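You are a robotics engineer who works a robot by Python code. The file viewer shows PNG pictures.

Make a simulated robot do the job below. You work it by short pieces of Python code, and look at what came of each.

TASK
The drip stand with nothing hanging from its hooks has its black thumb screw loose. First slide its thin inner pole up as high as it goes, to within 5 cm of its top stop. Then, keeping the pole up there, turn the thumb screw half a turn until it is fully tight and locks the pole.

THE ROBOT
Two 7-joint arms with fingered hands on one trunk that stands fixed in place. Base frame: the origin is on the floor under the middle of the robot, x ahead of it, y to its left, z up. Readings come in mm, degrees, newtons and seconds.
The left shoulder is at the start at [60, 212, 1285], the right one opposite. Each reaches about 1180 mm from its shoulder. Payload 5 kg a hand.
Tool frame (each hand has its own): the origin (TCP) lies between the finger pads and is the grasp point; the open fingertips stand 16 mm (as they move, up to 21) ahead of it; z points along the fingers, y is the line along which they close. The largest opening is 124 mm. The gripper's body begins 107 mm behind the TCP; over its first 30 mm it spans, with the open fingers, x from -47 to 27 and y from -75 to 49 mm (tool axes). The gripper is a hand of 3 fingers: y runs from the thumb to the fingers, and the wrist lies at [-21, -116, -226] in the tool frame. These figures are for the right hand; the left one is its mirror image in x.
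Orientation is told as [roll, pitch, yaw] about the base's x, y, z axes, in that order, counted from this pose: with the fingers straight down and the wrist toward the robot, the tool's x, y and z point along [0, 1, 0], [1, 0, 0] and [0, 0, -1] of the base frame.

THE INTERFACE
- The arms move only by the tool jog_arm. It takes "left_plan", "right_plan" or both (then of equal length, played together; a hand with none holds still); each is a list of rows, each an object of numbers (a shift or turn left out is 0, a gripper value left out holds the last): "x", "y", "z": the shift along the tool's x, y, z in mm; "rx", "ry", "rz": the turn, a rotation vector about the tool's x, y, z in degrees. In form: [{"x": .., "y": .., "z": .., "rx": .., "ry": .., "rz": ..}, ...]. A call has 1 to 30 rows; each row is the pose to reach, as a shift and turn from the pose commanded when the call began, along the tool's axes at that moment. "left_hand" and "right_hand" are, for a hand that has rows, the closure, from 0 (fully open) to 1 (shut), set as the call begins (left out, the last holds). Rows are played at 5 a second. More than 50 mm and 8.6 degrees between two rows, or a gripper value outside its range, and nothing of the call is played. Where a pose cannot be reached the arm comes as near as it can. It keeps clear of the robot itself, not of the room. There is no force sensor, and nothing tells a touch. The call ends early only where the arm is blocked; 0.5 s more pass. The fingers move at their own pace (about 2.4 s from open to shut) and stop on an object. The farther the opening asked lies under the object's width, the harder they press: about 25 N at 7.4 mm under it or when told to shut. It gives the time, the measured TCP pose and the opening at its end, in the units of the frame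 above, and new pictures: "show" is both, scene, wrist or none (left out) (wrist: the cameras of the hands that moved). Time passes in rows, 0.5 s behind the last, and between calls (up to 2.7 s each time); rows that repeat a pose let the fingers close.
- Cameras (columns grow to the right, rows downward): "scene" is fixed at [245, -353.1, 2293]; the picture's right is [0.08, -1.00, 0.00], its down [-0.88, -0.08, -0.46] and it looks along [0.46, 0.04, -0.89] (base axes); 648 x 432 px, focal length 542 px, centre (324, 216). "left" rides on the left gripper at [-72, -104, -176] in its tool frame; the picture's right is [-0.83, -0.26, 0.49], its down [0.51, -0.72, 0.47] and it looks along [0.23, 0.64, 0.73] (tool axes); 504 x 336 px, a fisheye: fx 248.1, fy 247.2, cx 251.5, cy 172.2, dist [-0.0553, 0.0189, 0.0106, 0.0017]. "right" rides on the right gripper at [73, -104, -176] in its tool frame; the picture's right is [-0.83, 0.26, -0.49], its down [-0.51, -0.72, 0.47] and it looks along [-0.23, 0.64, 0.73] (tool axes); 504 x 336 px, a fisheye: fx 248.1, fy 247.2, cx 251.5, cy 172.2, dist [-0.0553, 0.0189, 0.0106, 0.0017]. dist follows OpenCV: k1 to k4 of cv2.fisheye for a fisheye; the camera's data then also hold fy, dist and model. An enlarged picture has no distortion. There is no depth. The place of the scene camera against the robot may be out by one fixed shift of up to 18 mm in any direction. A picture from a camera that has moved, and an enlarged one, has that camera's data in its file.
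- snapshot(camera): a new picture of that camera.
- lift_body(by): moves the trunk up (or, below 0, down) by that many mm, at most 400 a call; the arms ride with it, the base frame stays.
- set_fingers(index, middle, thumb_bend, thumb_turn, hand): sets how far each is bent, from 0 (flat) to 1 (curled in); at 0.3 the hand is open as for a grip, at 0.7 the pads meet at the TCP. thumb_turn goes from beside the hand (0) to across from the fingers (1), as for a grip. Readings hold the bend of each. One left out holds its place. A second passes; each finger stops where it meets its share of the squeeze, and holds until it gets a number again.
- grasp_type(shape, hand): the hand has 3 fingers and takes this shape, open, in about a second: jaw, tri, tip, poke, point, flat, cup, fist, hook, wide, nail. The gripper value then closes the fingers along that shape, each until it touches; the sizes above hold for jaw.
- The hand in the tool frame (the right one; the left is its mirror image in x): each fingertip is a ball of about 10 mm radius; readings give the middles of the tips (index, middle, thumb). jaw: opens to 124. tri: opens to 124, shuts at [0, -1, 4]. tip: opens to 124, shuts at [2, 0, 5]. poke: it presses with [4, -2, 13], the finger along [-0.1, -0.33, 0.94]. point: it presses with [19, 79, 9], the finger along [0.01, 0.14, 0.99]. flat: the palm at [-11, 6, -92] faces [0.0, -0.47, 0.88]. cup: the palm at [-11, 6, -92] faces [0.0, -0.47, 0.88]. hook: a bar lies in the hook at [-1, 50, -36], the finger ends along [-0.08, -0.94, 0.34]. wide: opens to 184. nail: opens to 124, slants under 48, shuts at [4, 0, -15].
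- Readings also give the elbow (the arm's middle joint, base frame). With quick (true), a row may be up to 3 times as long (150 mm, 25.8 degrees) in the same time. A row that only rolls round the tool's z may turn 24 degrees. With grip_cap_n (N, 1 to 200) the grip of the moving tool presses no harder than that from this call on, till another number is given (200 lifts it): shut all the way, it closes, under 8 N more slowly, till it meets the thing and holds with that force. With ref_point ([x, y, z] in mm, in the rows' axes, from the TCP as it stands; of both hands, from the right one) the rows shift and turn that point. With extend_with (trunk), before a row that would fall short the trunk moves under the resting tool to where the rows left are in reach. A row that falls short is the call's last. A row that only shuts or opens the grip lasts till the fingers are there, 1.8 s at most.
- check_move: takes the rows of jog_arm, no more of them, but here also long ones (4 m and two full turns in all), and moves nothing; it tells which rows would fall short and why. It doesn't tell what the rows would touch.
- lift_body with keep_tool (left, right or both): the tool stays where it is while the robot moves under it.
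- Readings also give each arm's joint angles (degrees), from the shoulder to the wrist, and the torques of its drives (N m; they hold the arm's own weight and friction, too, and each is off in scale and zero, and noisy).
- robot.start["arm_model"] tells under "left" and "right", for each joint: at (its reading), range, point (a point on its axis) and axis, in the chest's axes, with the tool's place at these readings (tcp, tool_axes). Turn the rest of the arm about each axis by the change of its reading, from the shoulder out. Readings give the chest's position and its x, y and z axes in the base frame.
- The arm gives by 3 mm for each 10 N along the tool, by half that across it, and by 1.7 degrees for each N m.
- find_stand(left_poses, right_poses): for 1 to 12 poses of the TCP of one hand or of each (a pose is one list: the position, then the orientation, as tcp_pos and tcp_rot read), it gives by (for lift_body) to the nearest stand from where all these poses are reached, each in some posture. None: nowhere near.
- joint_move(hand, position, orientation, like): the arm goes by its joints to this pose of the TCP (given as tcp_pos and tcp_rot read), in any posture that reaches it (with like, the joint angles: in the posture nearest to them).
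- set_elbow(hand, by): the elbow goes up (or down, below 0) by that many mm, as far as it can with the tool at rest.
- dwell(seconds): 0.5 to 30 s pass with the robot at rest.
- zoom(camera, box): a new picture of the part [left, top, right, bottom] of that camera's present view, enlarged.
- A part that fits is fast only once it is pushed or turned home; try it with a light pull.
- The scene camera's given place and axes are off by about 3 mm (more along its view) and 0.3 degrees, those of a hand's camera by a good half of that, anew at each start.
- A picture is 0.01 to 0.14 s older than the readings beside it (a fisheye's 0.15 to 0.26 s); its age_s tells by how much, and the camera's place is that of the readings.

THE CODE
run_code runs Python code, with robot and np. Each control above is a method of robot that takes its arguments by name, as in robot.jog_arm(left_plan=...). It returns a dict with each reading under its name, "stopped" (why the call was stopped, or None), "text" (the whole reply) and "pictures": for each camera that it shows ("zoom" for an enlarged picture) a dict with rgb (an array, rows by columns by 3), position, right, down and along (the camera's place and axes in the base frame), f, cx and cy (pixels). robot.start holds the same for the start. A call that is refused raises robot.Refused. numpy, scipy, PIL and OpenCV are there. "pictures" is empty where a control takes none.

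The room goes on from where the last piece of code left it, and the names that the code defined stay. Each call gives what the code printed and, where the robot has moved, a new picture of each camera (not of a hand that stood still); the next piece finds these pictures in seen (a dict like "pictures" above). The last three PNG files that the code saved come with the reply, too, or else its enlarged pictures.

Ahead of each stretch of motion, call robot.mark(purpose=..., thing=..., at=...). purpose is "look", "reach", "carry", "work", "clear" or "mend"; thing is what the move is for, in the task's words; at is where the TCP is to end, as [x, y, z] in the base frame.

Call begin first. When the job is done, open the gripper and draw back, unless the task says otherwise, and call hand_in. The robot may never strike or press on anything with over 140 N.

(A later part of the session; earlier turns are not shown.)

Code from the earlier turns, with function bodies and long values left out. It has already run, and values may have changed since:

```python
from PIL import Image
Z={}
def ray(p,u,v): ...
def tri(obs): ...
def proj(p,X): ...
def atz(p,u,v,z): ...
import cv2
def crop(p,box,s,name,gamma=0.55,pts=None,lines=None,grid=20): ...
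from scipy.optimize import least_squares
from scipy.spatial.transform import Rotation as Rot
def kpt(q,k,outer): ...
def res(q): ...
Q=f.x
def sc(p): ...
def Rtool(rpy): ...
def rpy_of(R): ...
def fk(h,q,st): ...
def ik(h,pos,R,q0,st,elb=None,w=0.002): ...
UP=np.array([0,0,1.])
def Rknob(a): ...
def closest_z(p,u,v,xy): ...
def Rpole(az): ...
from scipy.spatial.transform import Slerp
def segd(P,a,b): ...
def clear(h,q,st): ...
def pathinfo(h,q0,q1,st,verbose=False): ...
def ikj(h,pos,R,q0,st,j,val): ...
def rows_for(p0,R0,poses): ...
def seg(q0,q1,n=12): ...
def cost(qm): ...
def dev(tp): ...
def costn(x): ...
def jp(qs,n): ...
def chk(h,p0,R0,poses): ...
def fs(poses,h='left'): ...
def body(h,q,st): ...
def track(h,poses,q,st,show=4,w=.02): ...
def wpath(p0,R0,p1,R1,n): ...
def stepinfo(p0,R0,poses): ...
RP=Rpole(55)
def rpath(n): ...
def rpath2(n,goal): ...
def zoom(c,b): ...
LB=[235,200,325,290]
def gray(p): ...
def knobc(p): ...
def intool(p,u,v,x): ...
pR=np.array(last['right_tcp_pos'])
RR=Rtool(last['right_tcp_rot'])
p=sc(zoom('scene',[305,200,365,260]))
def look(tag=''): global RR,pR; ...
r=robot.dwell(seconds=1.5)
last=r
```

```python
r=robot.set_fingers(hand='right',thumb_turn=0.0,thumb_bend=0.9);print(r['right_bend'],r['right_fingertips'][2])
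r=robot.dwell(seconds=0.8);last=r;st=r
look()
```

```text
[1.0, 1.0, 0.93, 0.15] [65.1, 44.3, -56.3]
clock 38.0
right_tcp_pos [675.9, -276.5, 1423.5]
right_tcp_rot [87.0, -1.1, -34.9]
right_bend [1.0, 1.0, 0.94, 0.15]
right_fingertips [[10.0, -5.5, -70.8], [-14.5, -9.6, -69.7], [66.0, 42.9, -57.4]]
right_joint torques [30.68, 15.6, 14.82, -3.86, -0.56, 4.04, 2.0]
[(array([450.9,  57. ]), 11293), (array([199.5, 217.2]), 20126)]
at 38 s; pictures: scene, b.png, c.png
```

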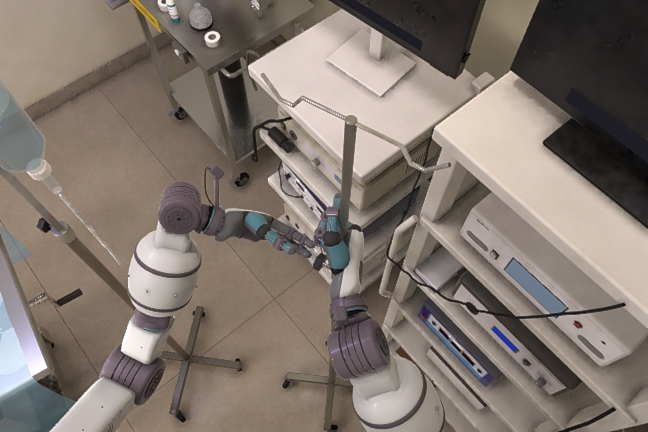

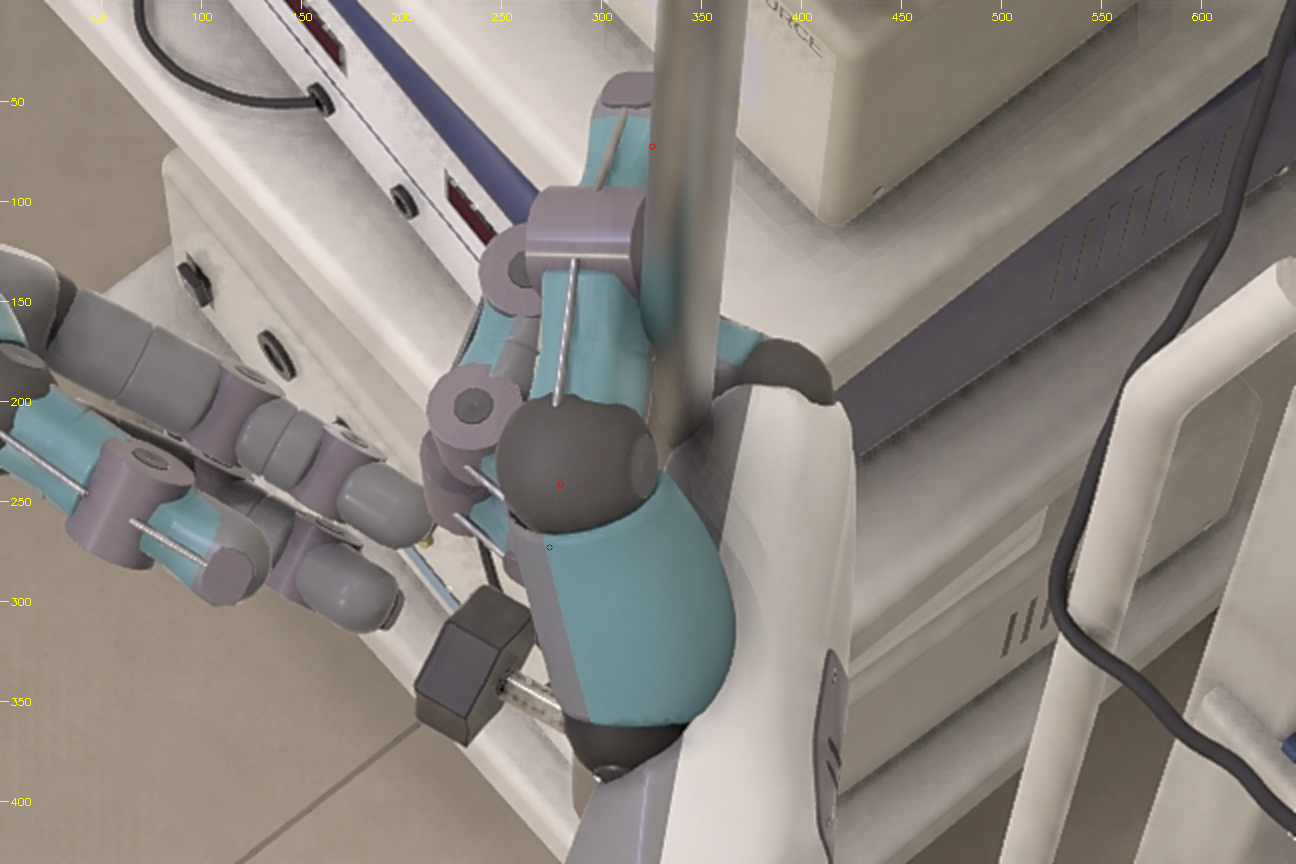

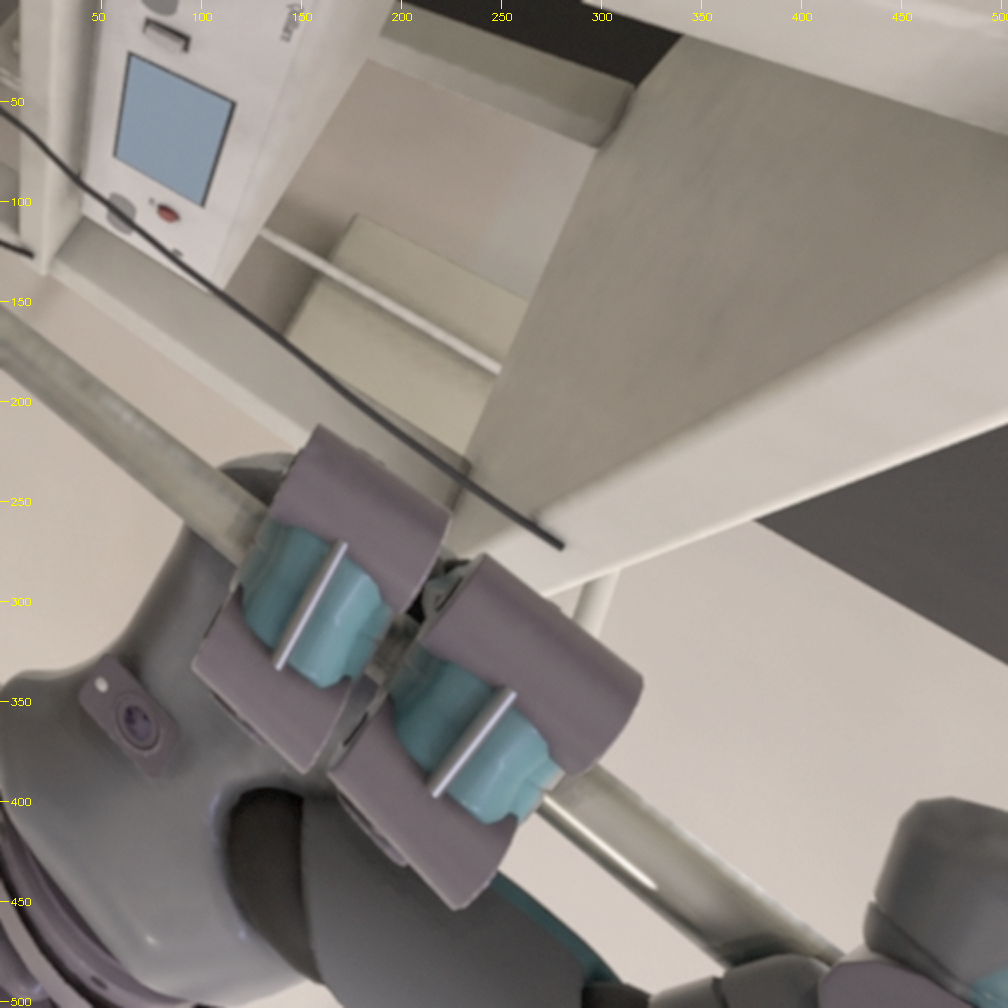

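```python
log=[last]
def lift(ds,shift=np.zeros(3)):
    global last,st
    rows=[]
    for d in ds:
        v=RP.T@(UP*d+shift*d/ds[-1]);rows.append(dict(x=float(v[0]),y=float(v[1]),z=float(v[2])))
    r=robot.jog_arm(right_plan=rows);last=st=r;log.append(r);return r
robot.mark(purpose='work',thing='thin inner pole',at=[684.,-263.,1546.])
r=lift([4,13,27,45,65,85,102,114,120],np.array([8,13,0.]))
print(r['text'])
print(knobc(zoom('left',LB)))
t=sc(zoom('scene',[220,0,460,160]));print('top expected',proj(t,np.array([653,-342,1771+120])))
```

```text
clock: 40.3
left_tcp_pos: [691.0, -264.7, 1258.8]
left_tcp_rot: [-90.7, 60.0, -25.7]
left_opening: 103.5
left_shape: jaw
left_bend: [0.36, 0.36, 0.37, 0.98]
left_fingertips: [[-8.2, 62.6, 4.5], [14.5, 61.8, 4.8], [-0.1, -62.9, 3.2]]
left_joint angles: [74.4, -11.8, -16.7, 89.8, 63.5, -101.8, 108.4]
left_joint torques: [41.63, -7.16, 2.56, 12.98, 0.55, 1.44, -0.13]
left_elbow: [446.4, 100.4, 1023.6]
right_tcp_pos: [682.9, -263.3, 1548.3]
right_tcp_rot: [89.9, -1.9, -35.2]
right_opening: 66.9
right_shape: fingers
right_bend: [1.0, 1.0, 0.95, 0.16]
right_fingertips: [[7.6, -7.3, -68.9], [-14.5, -9.6, -69.7], [72.0, 40.6, -54.2]]
right_joint angles: [79.1, 50.4, -6.3, 124.3, 52.1, -68.2, 114.1]
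right_joint torques: [36.4, 10.29, 12.92, -5.86, -1.01, 3.28, 2.1]
right_elbow: [332.9, -578.6, 1143.0]
right joints allow a turn about the tool's z of: [80.0, -360.0]
trunk travel left (down, up): [-475.0, 88.0]
chest position: [41.6, 1.2, 1294.4]
chest axes: [[0.9216, 0.0, -0.3883], [0.0, 1.0, -0.0001], [0.3883, 0.0001, 0.9216]]
[(array([171.6, 180.7]), 17883)]
top expected (np.float64(341.7026533754192), np.float64(94.07539245319884))
at 40 s; pictures: scene, right, 131_zoom.png, 132_zoom.png
```

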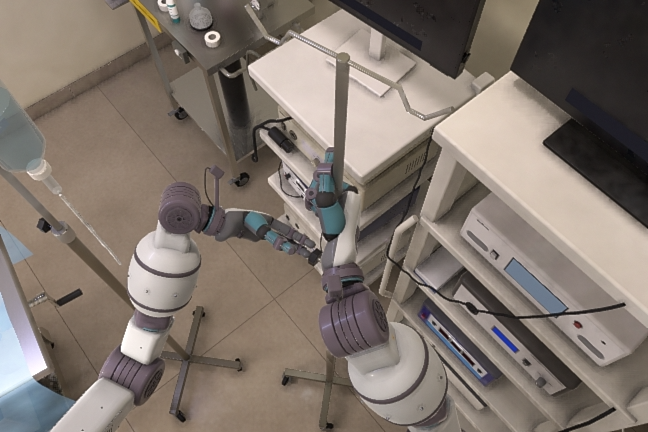

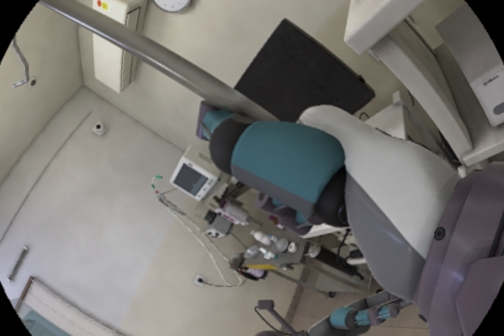

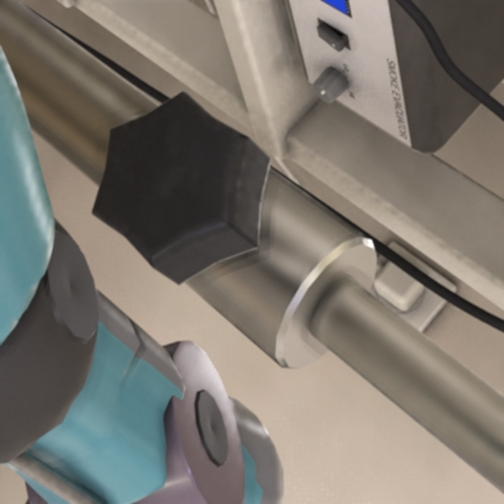

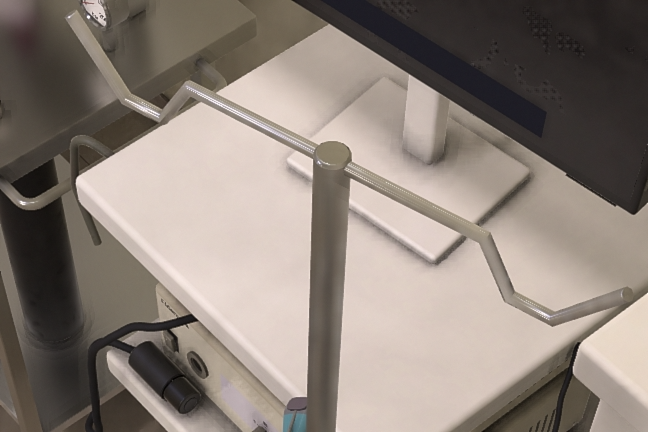

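```python
def fitcol(p,pts,q0=None):
    pass
print('top',closest_z(t,333,154,[652,-340]))
for z in (1840,1850,1860,1870): print(z,atz(t,333,154,z))
t2=sc(zoom('scene',[220,0,460,160]))
Z['r_hook']=p=zoom('right',[0,20,90,110]);crop(p,[0,0,504,504],2,'a.png',gamma=.8,grid=50)
crop(t2,[250,100,420,220],5,'b.png',gamma=.8)
print('hook',tri([(t2,72,12),(seen['right'],34,82)]))
p=sc(zoom('scene',[285,135,395,245]));crop(p,[0,0,648,432],2,'c.png',gamma=.7,grid=50)
```

```text
top [ 652.  -339.7 1860.4]
1840 [ 671.7 -339.  1840. ]
1850 [ 662.  -339.4 1850. ]
1860 [ 652.4 -339.7 1860. ]
1870 [ 642.8 -340.1 1870. ]
hook (array([ 728.8, -229.3, 1857.2]), [6.4, 6.4])
at 40 s; pictures: a.png, b.png, c.png
```

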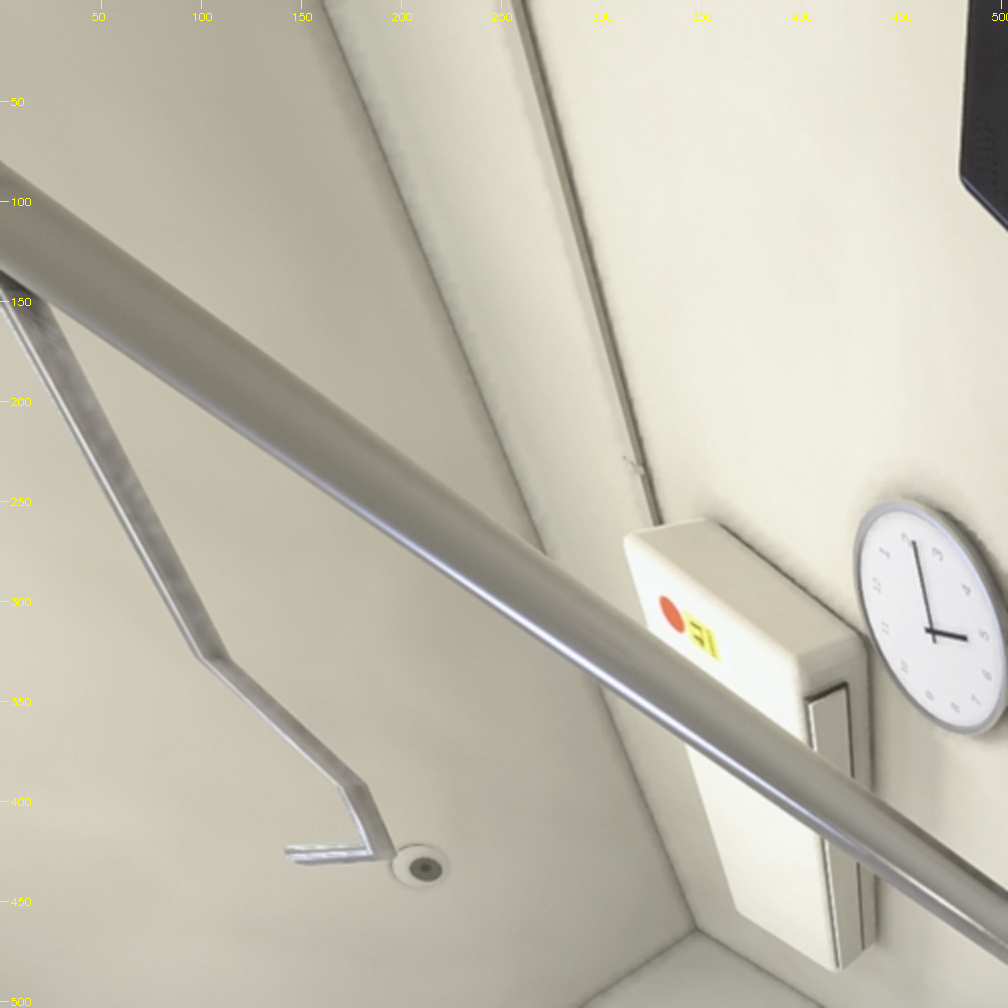

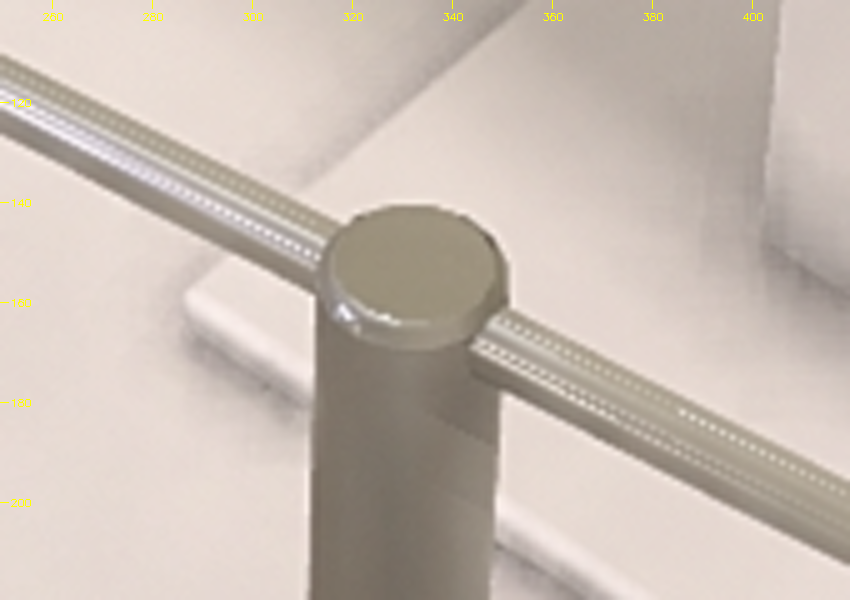

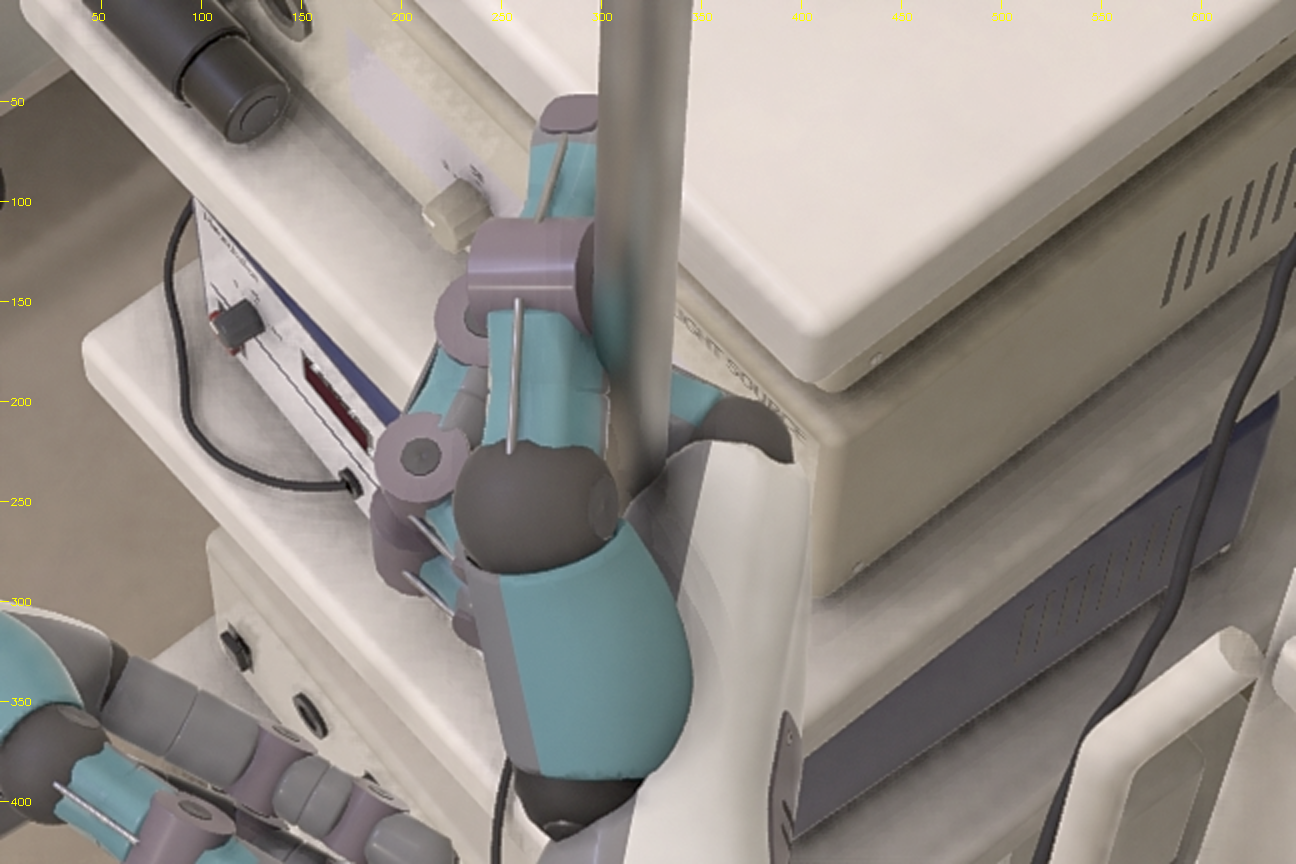

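```python
# gravity model of the right arm from unloaded readings
free=[([24.4,122.2,43.0,63.9,112.3,-103.2,-2.7],[12.41,31.45,11.58,-8.28,0.38,1.32,0.49]),
([24.3,122.1,42.9,64.1,112.2,-103.1,-2.7],[14.01,30.42,10.29,-7.88,0.6,1.23,0.56]),
([32.6,50.5,36.7,128.9,73.4,-58.5,91.7],[17.99,25.0,9.93,-1.76,0.18,2.09,0.23]),
([32.6,50.5,36.8,128.9,73.4,-58.5,91.7],[18.26,25.24,8.69,-1.4,-0.02,2.19,0.39]),
([45.0,52.1,15.4,130.1,57.0,-55.1,105.1],[22.83,21.24,11.12,-2.36,-0.27,1.99,0.26]),
([44.7,52.0,15.5,130.1,57.0,-55.0,105.0],[23.96,20.67,10.58,-2.12,-0.24,1.96,0.52]),
([66.6,57.9,5.2,124.4,61.6,-62.6,110.9],[28.64,20.17,13.07,-3.59,-0.96,2.63,0.41]),
([49.0,53.9,14.0,129.7,57.7,-56.7,107.2],[24.82,22.11,11.5,-1.78,-0.56,2.12,0.17])]
def greg(h,q,st):
    p,R,P,A=fk(h,q,st);s=1 if h=='right' else -1
    pts=[(P[1]+(P[3]-P[1])*.5,3),(P[3],3),((P[4]+P[5])/2,5),(P[5],5),(p+R@[-15*s,-40,-135],7)]
    Y=np.zeros((7,len(pts)))
    for j,(x,n) in enumerate(pts):
        for i in range(n): Y[i,j]=A[i]@np.cross((x-P[i])/1000,[0,0,9.81])
    return Y
Y=np.vstack([np.c_[greg('right',q,st),np.eye(7)] for q,_ in free]);T=np.concatenate([t_ for _,t_ in free])
sig=np.array([.9,.9,.8,.5,.25,.2,.15]);Wt=np.tile(1/sig,len(free))
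reg=np.diag(np.r_[np.ones(5)*.3,1/sig*1.0])
gp=np.linalg.lstsq(np.vstack([Y*Wt[:,None],reg]),np.r_[T*Wt,np.zeros(12)],rcond=None)[0]
print(gp.round(2),(Y@gp-T).reshape(-1,7).std(0))
def wrench(r):
    q=np.array(r['right_joint angles']);d=np.array(r['right_joint torques'])-np.c_[greg('right',q,r),np.eye(7)]@gp
    p,R,P,A=fk('right',q,r);c=p+R@[10,18,-78]
    J=np.array([np.r_[np.cross(A[i],(c-P[i])/1000),A[i]] for i in range(7)])
    rg=np.diag([1/8,1/8,1/100,1/3,1/3,1/.2])
    return np.linalg.lstsq(np.vstack([J/sig[:,None],rg]),np.r_[d/sig,np.zeros(6)],rcond=None)[0]
for r in log: print(wrench(r))
robot.mark(purpose='work',thing='thin inner pole',at=[683.,-263.,1583.])
r=lift([5,17,30,35])
for k in('right_tcp_pos','right_tcp_rot','right_bend','right_fingertips'): print(k,r[k])
print(wrench(r),knobc(zoom('left',LB)))
t=sc(zoom('scene',[220,0,460,160]));print('top expected',proj(t,np.array([652,-339.7,1860.4+35])))
Z['r_hook2']=zoom('right',[0,20,90,110])
```

```text
[ 2.8  5.6 -6.2  5.3  2.1  2.2 -1.4  0.5 -3.8  0.2 -0.2  0.4] [1.3 1.2 0.9 0.6 0.2 0.2 0.1]
[4.7 1.  8.9 2.  0.1 0. ]
[ 2.7  1.4 12.5  1.6  1.4 -0.1]
right_tcp_pos [683.7, -263.9, 1581.8]
right_tcp_rot [89.4, -0.9, -35.1]
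right_bend [1.0, 1.0, 0.95, 0.16]
right_fingertips [[10.1, -6.3, -70.3], [-14.5, -9.6, -69.7], [72.2, 42.1, -53.6]]
[ 4.4  1.  16.4  1.8  2.   0. ] [(array([176. , 182.8]), 19745)]
top expected (np.float64(335.85064464606), np.float64(86.74996363039446))
at 42 s; pictures: scene, right, 138_zoom.png, 139_zoom.png, 140_zoom.png
```

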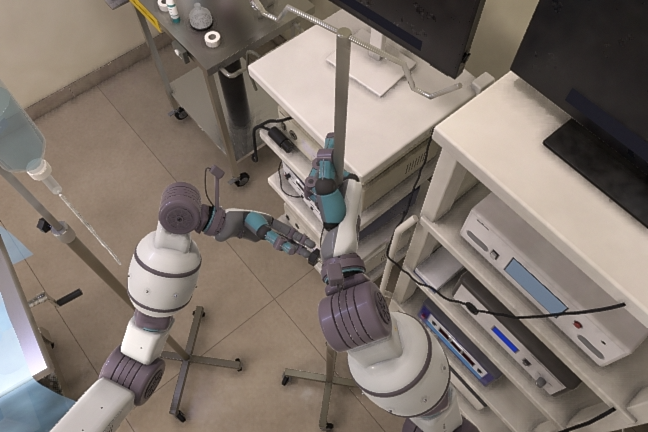

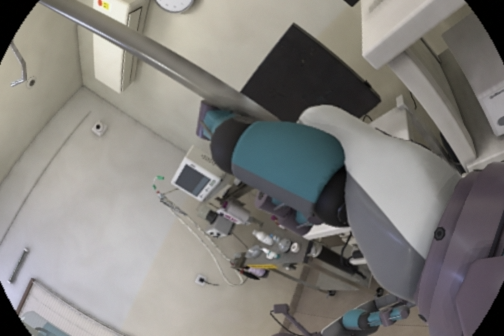

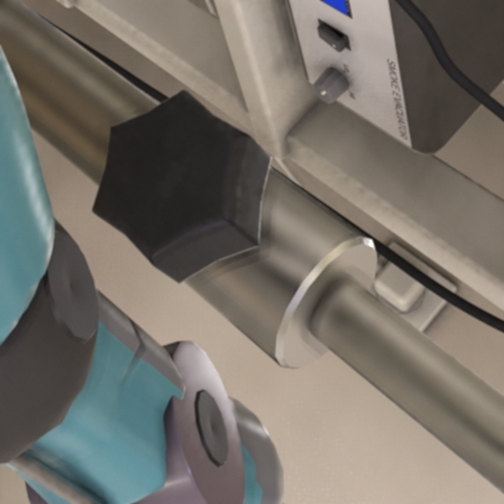

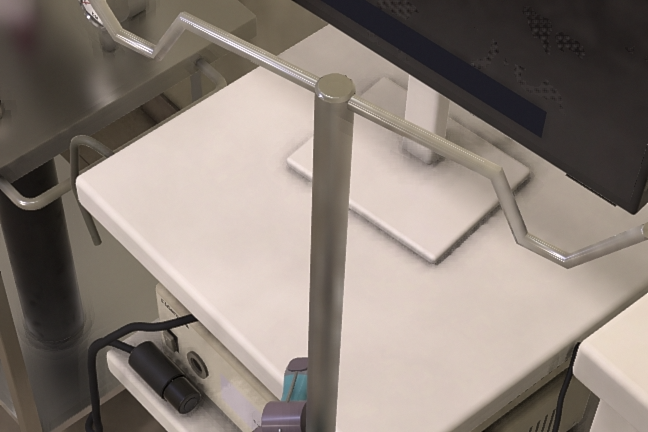

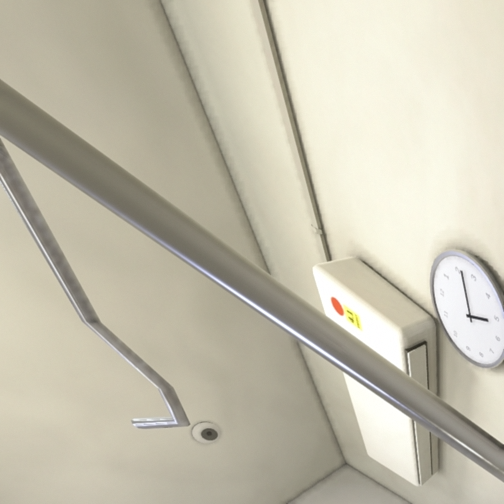

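```python
HB=[0,20,90,110]
ref=Z['r_hook2']
def hp(p):
    g=gray(p);return cv2.GaussianBlur(g,(0,0),1.2)-cv2.GaussianBlur(g,(0,0),8)
TPL=hp(ref)[300:436,70:190];OFF=np.array([172-70,390-300])   # hook's lower bend
def hookpx(p):
    m=cv2.matchTemplate(hp(p),TPL,cv2.TM_CCOEFF_NORMED);_,s,_,l=cv2.minMaxLoc(m);return np.array(l)+OFF,s
HX=tri([(t,155,53),(ref,172,390)]);print('hook bend',HX);HXY=HX[0][:2]
def hookz(p):
    uv,s=hookpx(p);return closest_z(p,*uv,HXY)[2],s,uv
h0=hookz(ref)[0];print(hookz(Z['r_hook']),hookz(ref))
KT=hp(zoom('left',LB))[200:380,260:390]
def collarpx():
    m=cv2.matchTemplate(hp(zoom('left',LB)),KT,cv2.TM_CCOEFF_NORMED);_,s,_,l=cv2.minMaxLoc(m);return np.array(l)-[260,200],round(s,2)
hprev=h0
robot.mark(purpose='work',thing='thin inner pole',at=[683.,-263.,1800.])
for i in range(5):
    z0=last['right_tcp_pos'][2]
    r=lift([6,20,36,45])
    p=zoom('right',HB);h,s,uv=hookz(p);c=collarpx();w=wrench(r)
    print(i,r['right_tcp_pos'],r['right_tcp_rot'],'hook rise',round(h-hprev,1),'total',round(h-h0+124,1),uv,round(s,2),'collar',c,'F',w,r['right_fingertips'][2],r['stopped'])
    lag=45-(h-hprev);hprev=h
    if lag>12 or s<.5 or np.abs(c[0]).max()>14 or w[2]>27 or r['stopped']: break
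Z['r_hook3']=p
```

```text
hook bend (array([ 690.7, -266.3, 1871. ]), [1.8, 1.8])
(np.float64(1836.6517899931987), 0.9067996144294739, array([182, 394])) (np.float64(1871.3619362412855), 0.9999999403953552, array([172, 390]))
0 [683.0, -263.2, 1627.1] [89.7, -0.5, -34.9] hook rise 45.6 total 169.6 [169 394] 0.96 collar (array([0, 1]), 0.98) F [ 1.4  0.7 16.5  1.7  2.2 -0.1] [72.4, 41.1, -54.7] None
1 [686.9, -264.9, 1664.8] [91.7, 0.3, -34.8] hook rise 32.3 total 201.9 [189 415] 0.88 collar (array([4, 6]), 0.94) F [ 2.7  2.3 45.3  2.9  0.7 -0. ] [66.6, 42.4, -51.2] None
at 45 s; pictures: scene, right, 145_zoom.png, 147_zoom.png, 148_zoom.png
```

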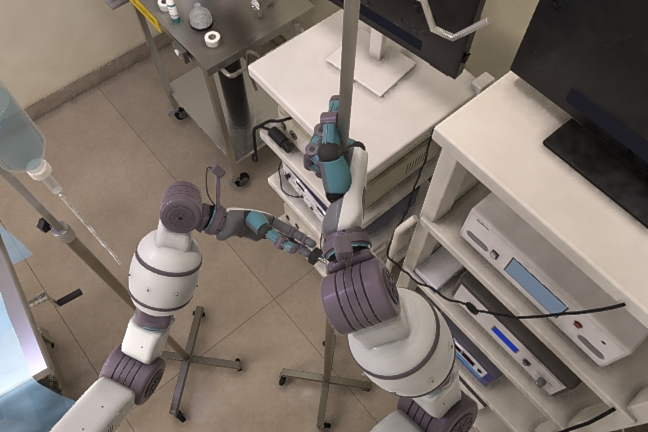

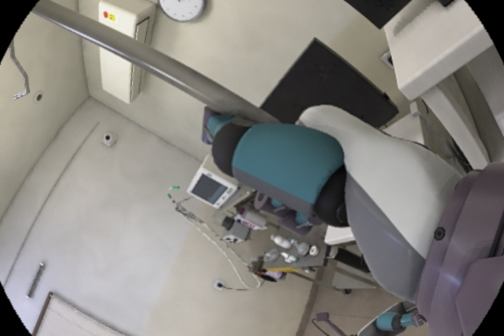

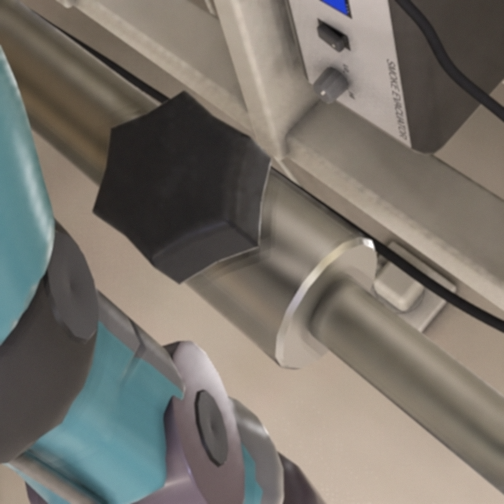

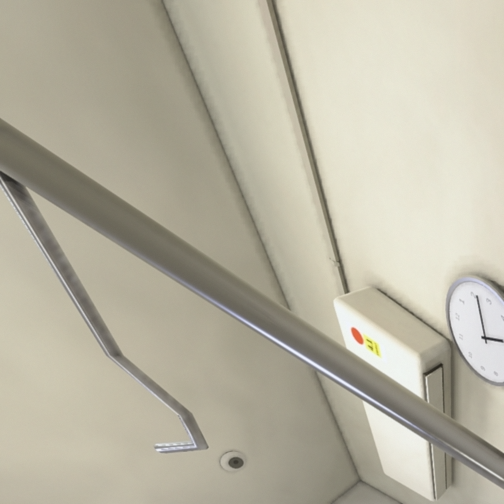

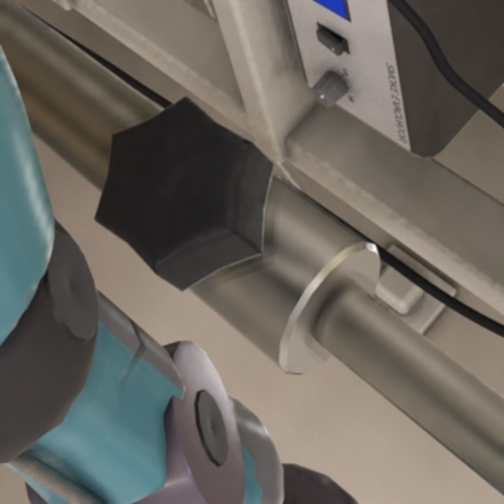

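```python
robot.mark(purpose='work',thing='thin inner pole',at=[684.,-263.,1660.])
r=lift([-5,-12])
p=zoom('right',HB);h,s,uv=hookz(p);c=collarpx();w=wrench(r)
print(r['text']);print('total',round(h-h0+124,1),s,'collar',c,'F',w)
Z['l_c2']=p=zoom('left',LB);crop(p,[70,70,400,400],3,'a.png',gamma=.6,grid=20)
Z['s_k2']=p=sc(zoom('scene',[285,235,339,271]));crop(p,[0,0,648,432],2,'b.png',gamma=.6,grid=50)
p=sc(zoom('scene',[240,312,420,432]));Z['s_base3']=p
Image.fromarray(np.vstack([Z['s_base']['rgb'],p['rgb']])).save('c.png')
```

```text
clock: 45.9
left_tcp_pos: [690.8, -264.5, 1256.5]
left_tcp_rot: [-90.6, 60.1, -25.9]
left_opening: 103.5
left_shape: jaw
left_bend: [0.36, 0.36, 0.37, 0.98]
left_fingertips: [[-8.2, 62.6, 4.5], [14.5, 61.8, 4.8], [-0.1, -62.9, 3.2]]
left_joint angles: [74.0, -11.7, -16.8, 89.7, 63.5, -101.6, 108.2]
left_joint torques: [42.32, -6.66, 2.87, 14.33, 0.59, 1.48, -0.07]
left_elbow: [446.8, 104.7, 1022.1]
right_tcp_pos: [681.4, -263.3, 1662.1]
right_tcp_rot: [89.7, -0.2, -35.1]
right_opening: 65.0
right_shape: fingers
right_bend: [1.0, 1.0, 0.96, 0.18]
right_fingertips: [[9.7, -7.9, -69.7], [-14.5, -9.6, -69.7], [68.6, 43.6, -52.6]]
right_joint angles: [98.2, 47.0, -13.0, 114.6, 55.9, -77.0, 113.7]
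right_joint torques: [37.44, 3.0, 11.69, -8.76, -0.9, 3.66, 2.35]
right_elbow: [391.0, -556.1, 1241.4]
right joints allow a turn about the tool's z of: [80.0, -70.0]
trunk travel left (down, up): [-475.0, 88.0]
chest position: [41.1, 0.4, 1296.5]
chest axes: [[0.9231, -0.0001, -0.3846], [0.0, 1.0, -0.0002], [0.3846, 0.0002, 0.9231]]
total 197.6 0.9574916958808899 collar (array([-2,  7]), 0.67) F [ 5.3  1.1 13.1  2.   1.4  0. ]
at 46 s; pictures: scene, right, a.png, b.png, c.png
```

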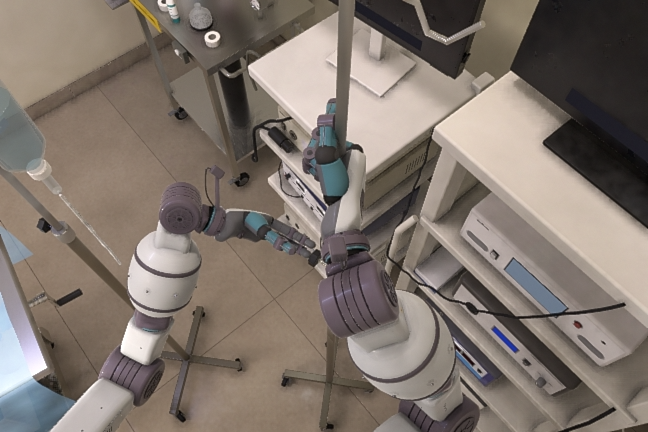

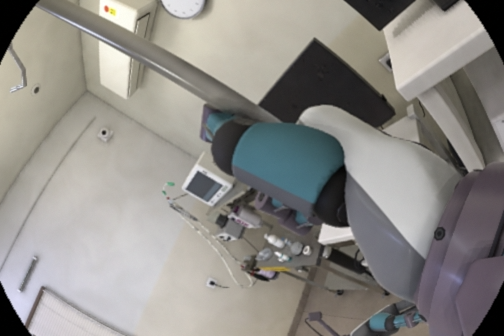

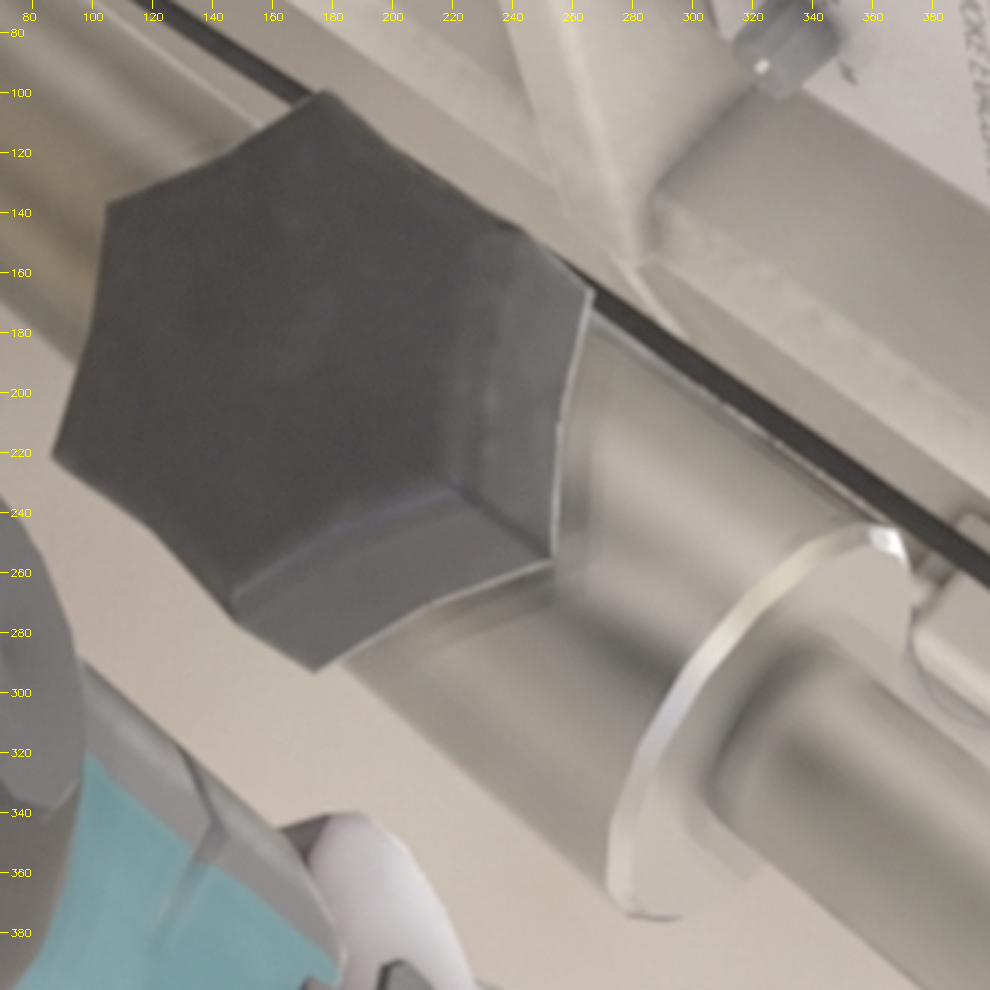

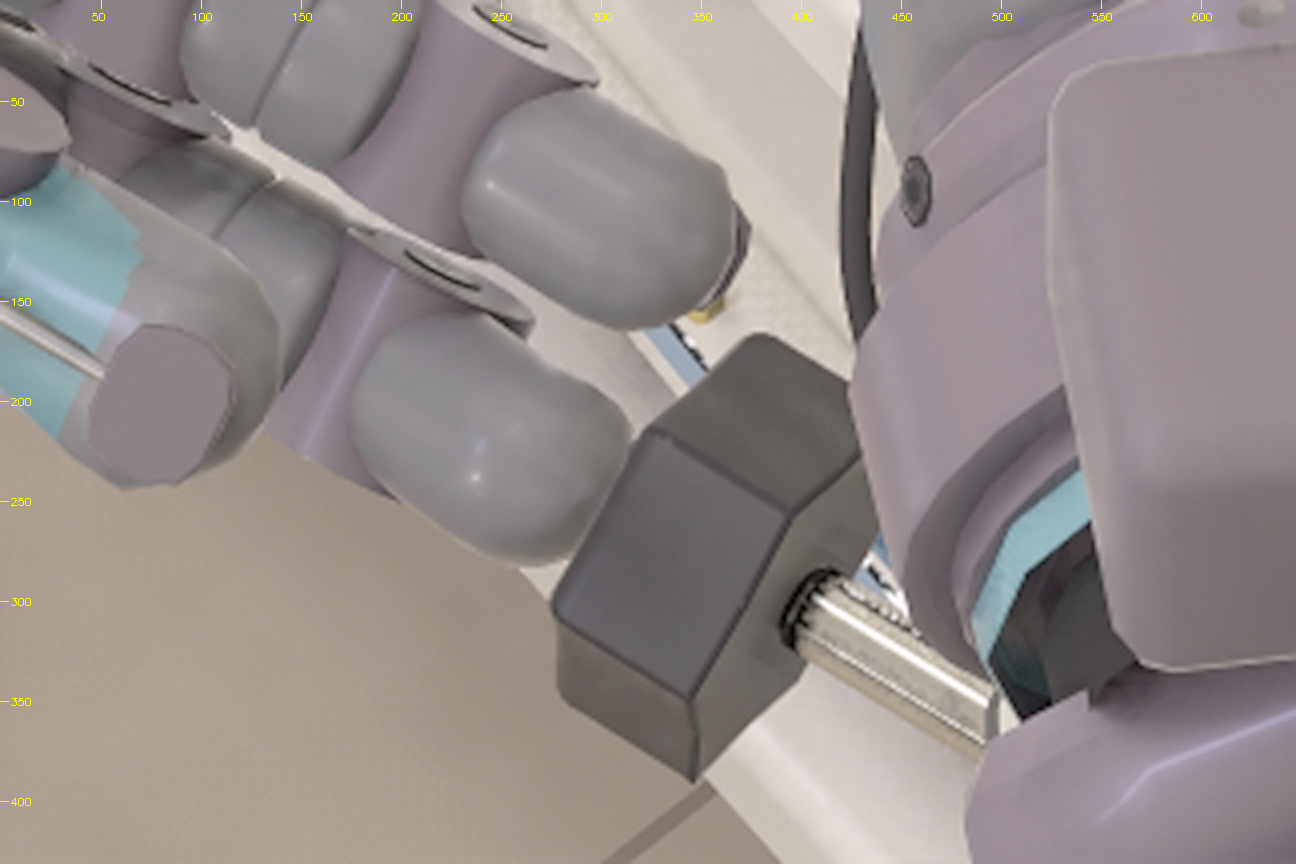

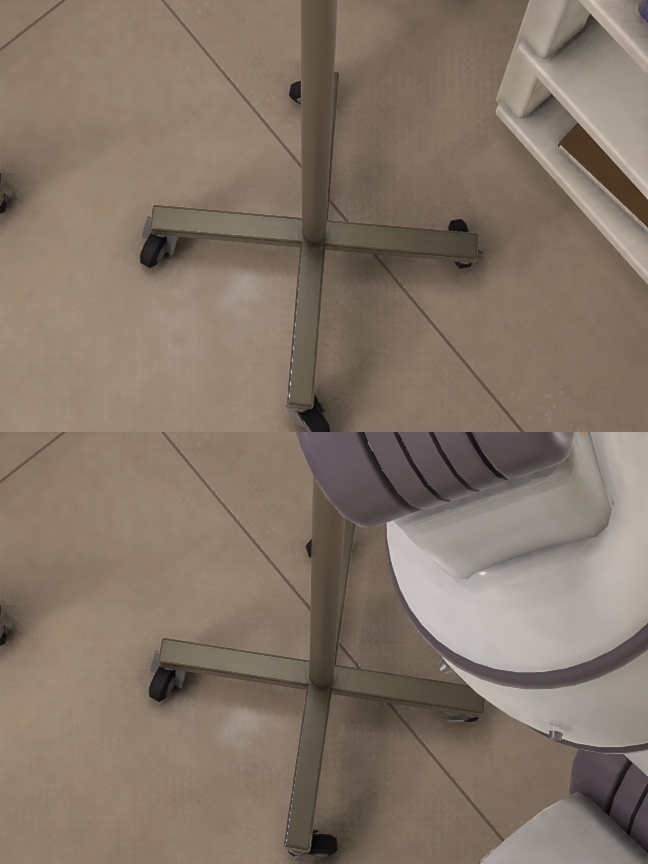

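```python
pL=np.array(last['left_tcp_pos']);RL=Rtool(last['left_tcp_rot'])
tips=[pL+RL@np.array(f) for f in last['left_fingertips']]
obs2={'l_c2':[(0,1,221,231),(0,0,253,256),(1,1,146.5,275),(1,0,174,293),(2,1,86.5,221),(3,1,104.5,137),(4,1,177,99),(5,1,241,145),(5,0,267,166)],
's_k2':[(0,0,393,257),(1,0,345,348),(2,0,347,390),(-1,1,376,166),(0,1,323,214),(1,1,275,302),(2,1,279,346)]}
def res2(x):
    q=np.r_[x[:4],Q[4:7],x[4]];r=[]
    for n in obs2:
        p=dict(Z[n])
        if n=='s_k2': p['position']=p['position']+x[5:8]
        for k,o,u,v in obs2[n]: r+=list(np.array(proj(p,kpt(q,k,o)))-[u,v])
    return np.r_[r,x[5:8]*.7]
f=least_squares(res2,[650,-340,1258,62,0,0,0,0]);x=f.x;print(x,np.abs(f.fun).max())
Q2=np.r_[x[:4],Q[4:7],x[4]]
phi=np.radians(Q2[3]);U2=np.array([np.cos(phi),np.sin(phi),0]);KN2=Q2[:3]+U2*47.6
print('knob',KN2,'in tool',RL.T@(KN2-pL))
def circ(p,c,rad):
    o=np.array(p['position']);d=c-o;d/=np.linalg.norm(d);a=np.cross(d,[0,1,.3]);a/=np.linalg.norm(a);b=np.cross(d,a)
    P=[proj(p,c+rad*(np.cos(t)*a+np.sin(t)*b)) for t in np.linspace(0,2*np.pi,25)];return list(zip(P,P[1:]))
p=dict(Z['s_k2']);p['position']=p['position']+x[5:8]
crop(p,[0,0,648,432],2,'b.png',gamma=.6,grid=50,lines=sum([circ(p,c,10) for c in tips],[])+[(proj(p,kpt(Q2,k,o)),proj(p,kpt(Q2,k+1,o))) for k in range(6) for o in(0,1)])
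p=zoom('left',[180,130,340,310])
crop(p,[0,0,504,504],2,'a.png',gamma=.6,grid=50,lines=sum([circ(p,c,10) for c in tips],[])+[(proj(p,kpt(Q2,k,o)),proj(p,kpt(Q2,k+1,o))) for k in range(6) for o in(0,1)])
```

```text
[ 645.1 -344.6 1258.6   61.7   -0.1   -4.3   -3.9   -0.3] 4.936522884901194
knob [ 667.7 -302.7 1258.6] in tool [ 3.  -3.9 44.5]
at 46 s; pictures: b.png, a.png
```

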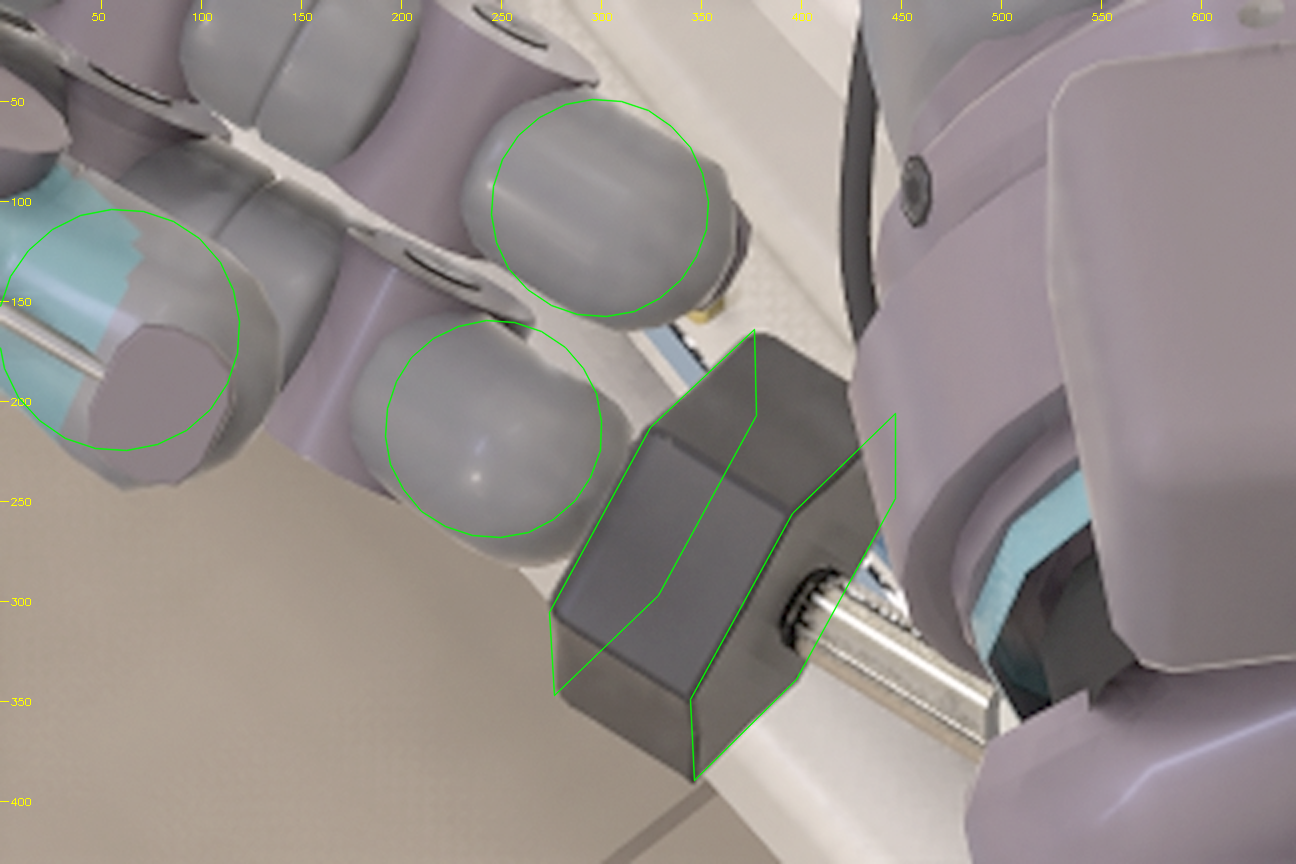

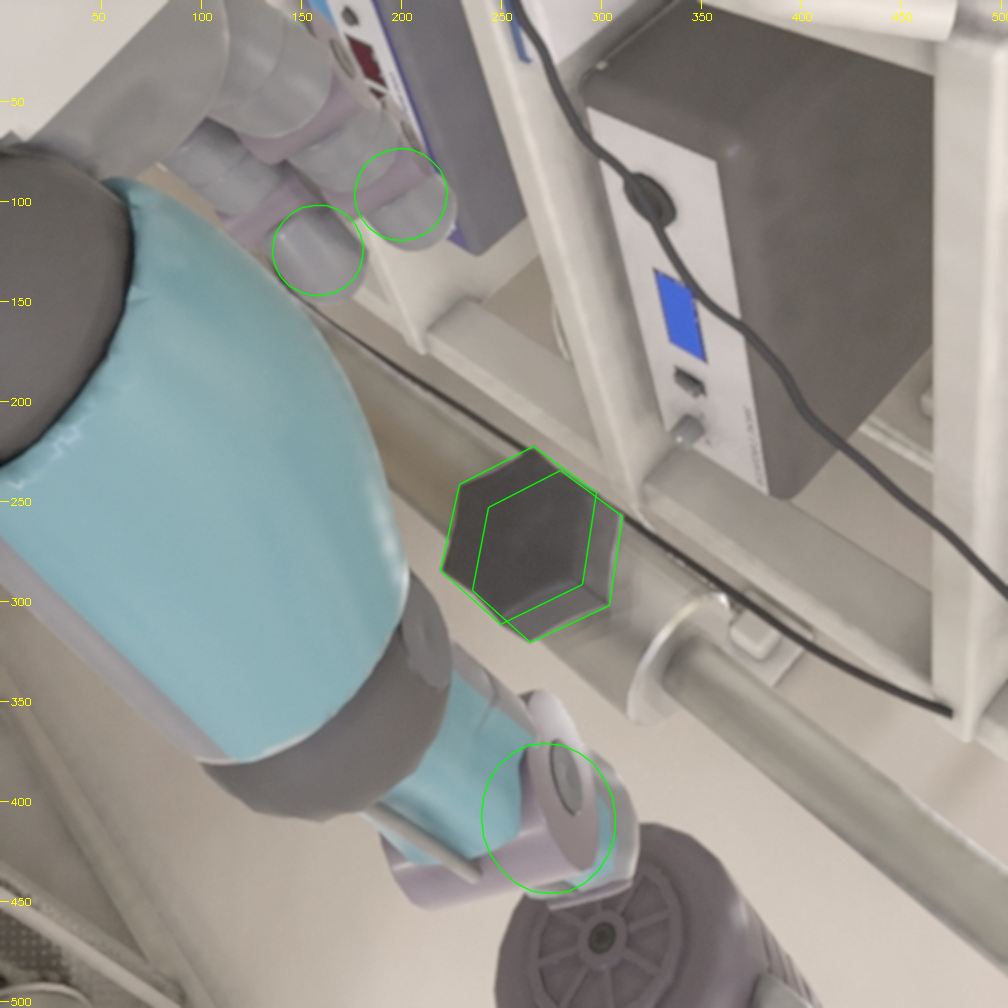

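```python
U=U2;W=np.array([-U[1],U[0],0]);KN=KN2+U*1.0
AX=np.array([2.0,0,3.5])     # knob centre in the tool frame
def kpose(a): R=Rknob(a);return KN-R@AX,R
g,Rg=kpose(30)
print(RL.T@(g-pL),np.degrees(Rot.from_matrix(RL.T@Rg).as_rotvec()))
sl=Slerp([0,1],Rot.from_matrix([RL,Rg]))
P=[(pL+(g-pL)*s,sl(min(1,s*1.3)).as_matrix()) for s in(.15,.45,.75,.93,1)]
q,mn=track('left',P,np.array(last['left_joint angles']),st,5);print(mn)
chk('left',pL,RL,P+[kpose(a) for a in range(45,241,15)])
robot.mark(purpose='reach',thing='black thumb screw',at=[float(v) for v in g])
r=robot.jog_arm(left_plan=rows_for(pL,RL,P),left_hand=0.52)
last=st=r;print(r['text']);print(clear('left',np.array(r['left_joint angles']),r))
pL=np.array(last['left_tcp_pos']);RL=Rtool(last['left_tcp_rot']);print(RL.T@(KN-pL))
tips=[pL+RL@np.array(f) for f in last['left_fingertips']]
p=sc(zoom('scene',[285,235,339,271]));p['position']=p['position']+x[5:8]
crop(p,[0,0,648,432],2,'b.png',gamma=.6,grid=50,lines=sum([circ(p,c,10) for c in tips],[])+[(proj(p,kpt(Q2,k,o)),proj(p,kpt(Q2,k+1,o))) for k in range(6) for o in(0,1)])
p=zoom('left',[195,155,315,285])
crop(p,[0,0,504,504],2,'a.png',gamma=.6,grid=50,lines=sum([circ(p,c,10) for c in tips],[])+[(proj(p,kpt(Q2,k,o)),proj(p,kpt(Q2,k+1,o))) for k in range(6) for o in(0,1)])
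```

```text
[ 0.8 -3.8 40.1] [1.2 2.7 0.1]
   4 [  74.  -14.  -19.   88.   64. -101.  108.] 0.0 [ 671. -300. 1260.] elb [ 443.   85. 1030.] pole 2
{'tube': 14, 'bag': 265, 'pole2': 106, 'hook2': 430, 'pole': 2, 'hooks': 342, 'cartR': 294, 'cartRleg': 167}
left hand would fall short: row 17, 18, 19 (row 17: joint 5, 7 at its end (1 is at the shoulder); short by 1.0 mm and 73.0 degrees; another posture of the arm reaches the last pose; with extend_with the robot looks for a place from which the rows are in reach)
left fingertips at the last pose, as now bent (base frame): [[615.0, -276.0, 1283.0], [625.0, -282.0, 1302.0], [715.0, -327.0, 1227.0]]
clock: 47.5
left_tcp_pos: [671.6, -300.2, 1259.8]
left_tcp_rot: [-90.2, 59.8, -28.2]
left_opening: 56.3
left_shape: jaw
left_bend: [0.53, 0.51, 0.53, 1.0]
left_fingertips: [[-8.1, 36.0, 5.6], [15.0, 38.5, 5.2], [0.1, -35.6, 3.2]]
left_joint angles: [77.5, -8.0, -25.5, 88.5, 70.6, -94.8, 110.9]
left_joint torques: [42.19, -7.04, 5.75, 13.03, 0.55, 1.44, -0.13]
left_elbow: [462.3, 132.5, 1038.9]
right_tcp_pos: [681.4, -263.2, 1659.8]
right_tcp_rot: [89.0, -0.3, -35.2]
right_opening: 65.4
right_shape: fingers
right_bend: [1.0, 1.0, 0.96, 0.17]
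right_fingertips: [[8.8, -8.4, -71.3], [-14.5, -9.6, -69.7], [68.0, 43.1, -53.7]]
right_joint angles: [99.3, 47.1, -13.4, 114.3, 56.4, -77.9, 113.1]
right_joint torques: [35.27, 3.29, 9.63, -8.77, -1.04, 2.61, 2.13]
right_elbow: [389.7, -555.6, 1241.0]
left joints allow a turn about the tool's z of: [240.0, -90.0]
trunk travel left (down, up): [-475.0, 88.0]
chest position: [42.2, 0.5, 1292.2]
chest axes: [[0.9208, -0.0001, -0.3901], [0.0, 1.0, -0.0003], [0.3901, 0.0002, 0.9208]]
{'tube': 15.411518446039494, 'bag': 273.4958733074386, 'pole2': 100.32361384586929, 'hook2': 433.78964422716837, 'pole': 3.6510050866603834, 'hooks': 342.5499734392262, 'cartR': 293.2168400877773, 'cartRleg': 166.82644748563524}
[ 2.6 -0.1  3.1]
at 47 s; pictures: scene, left, b.png, a.png
```

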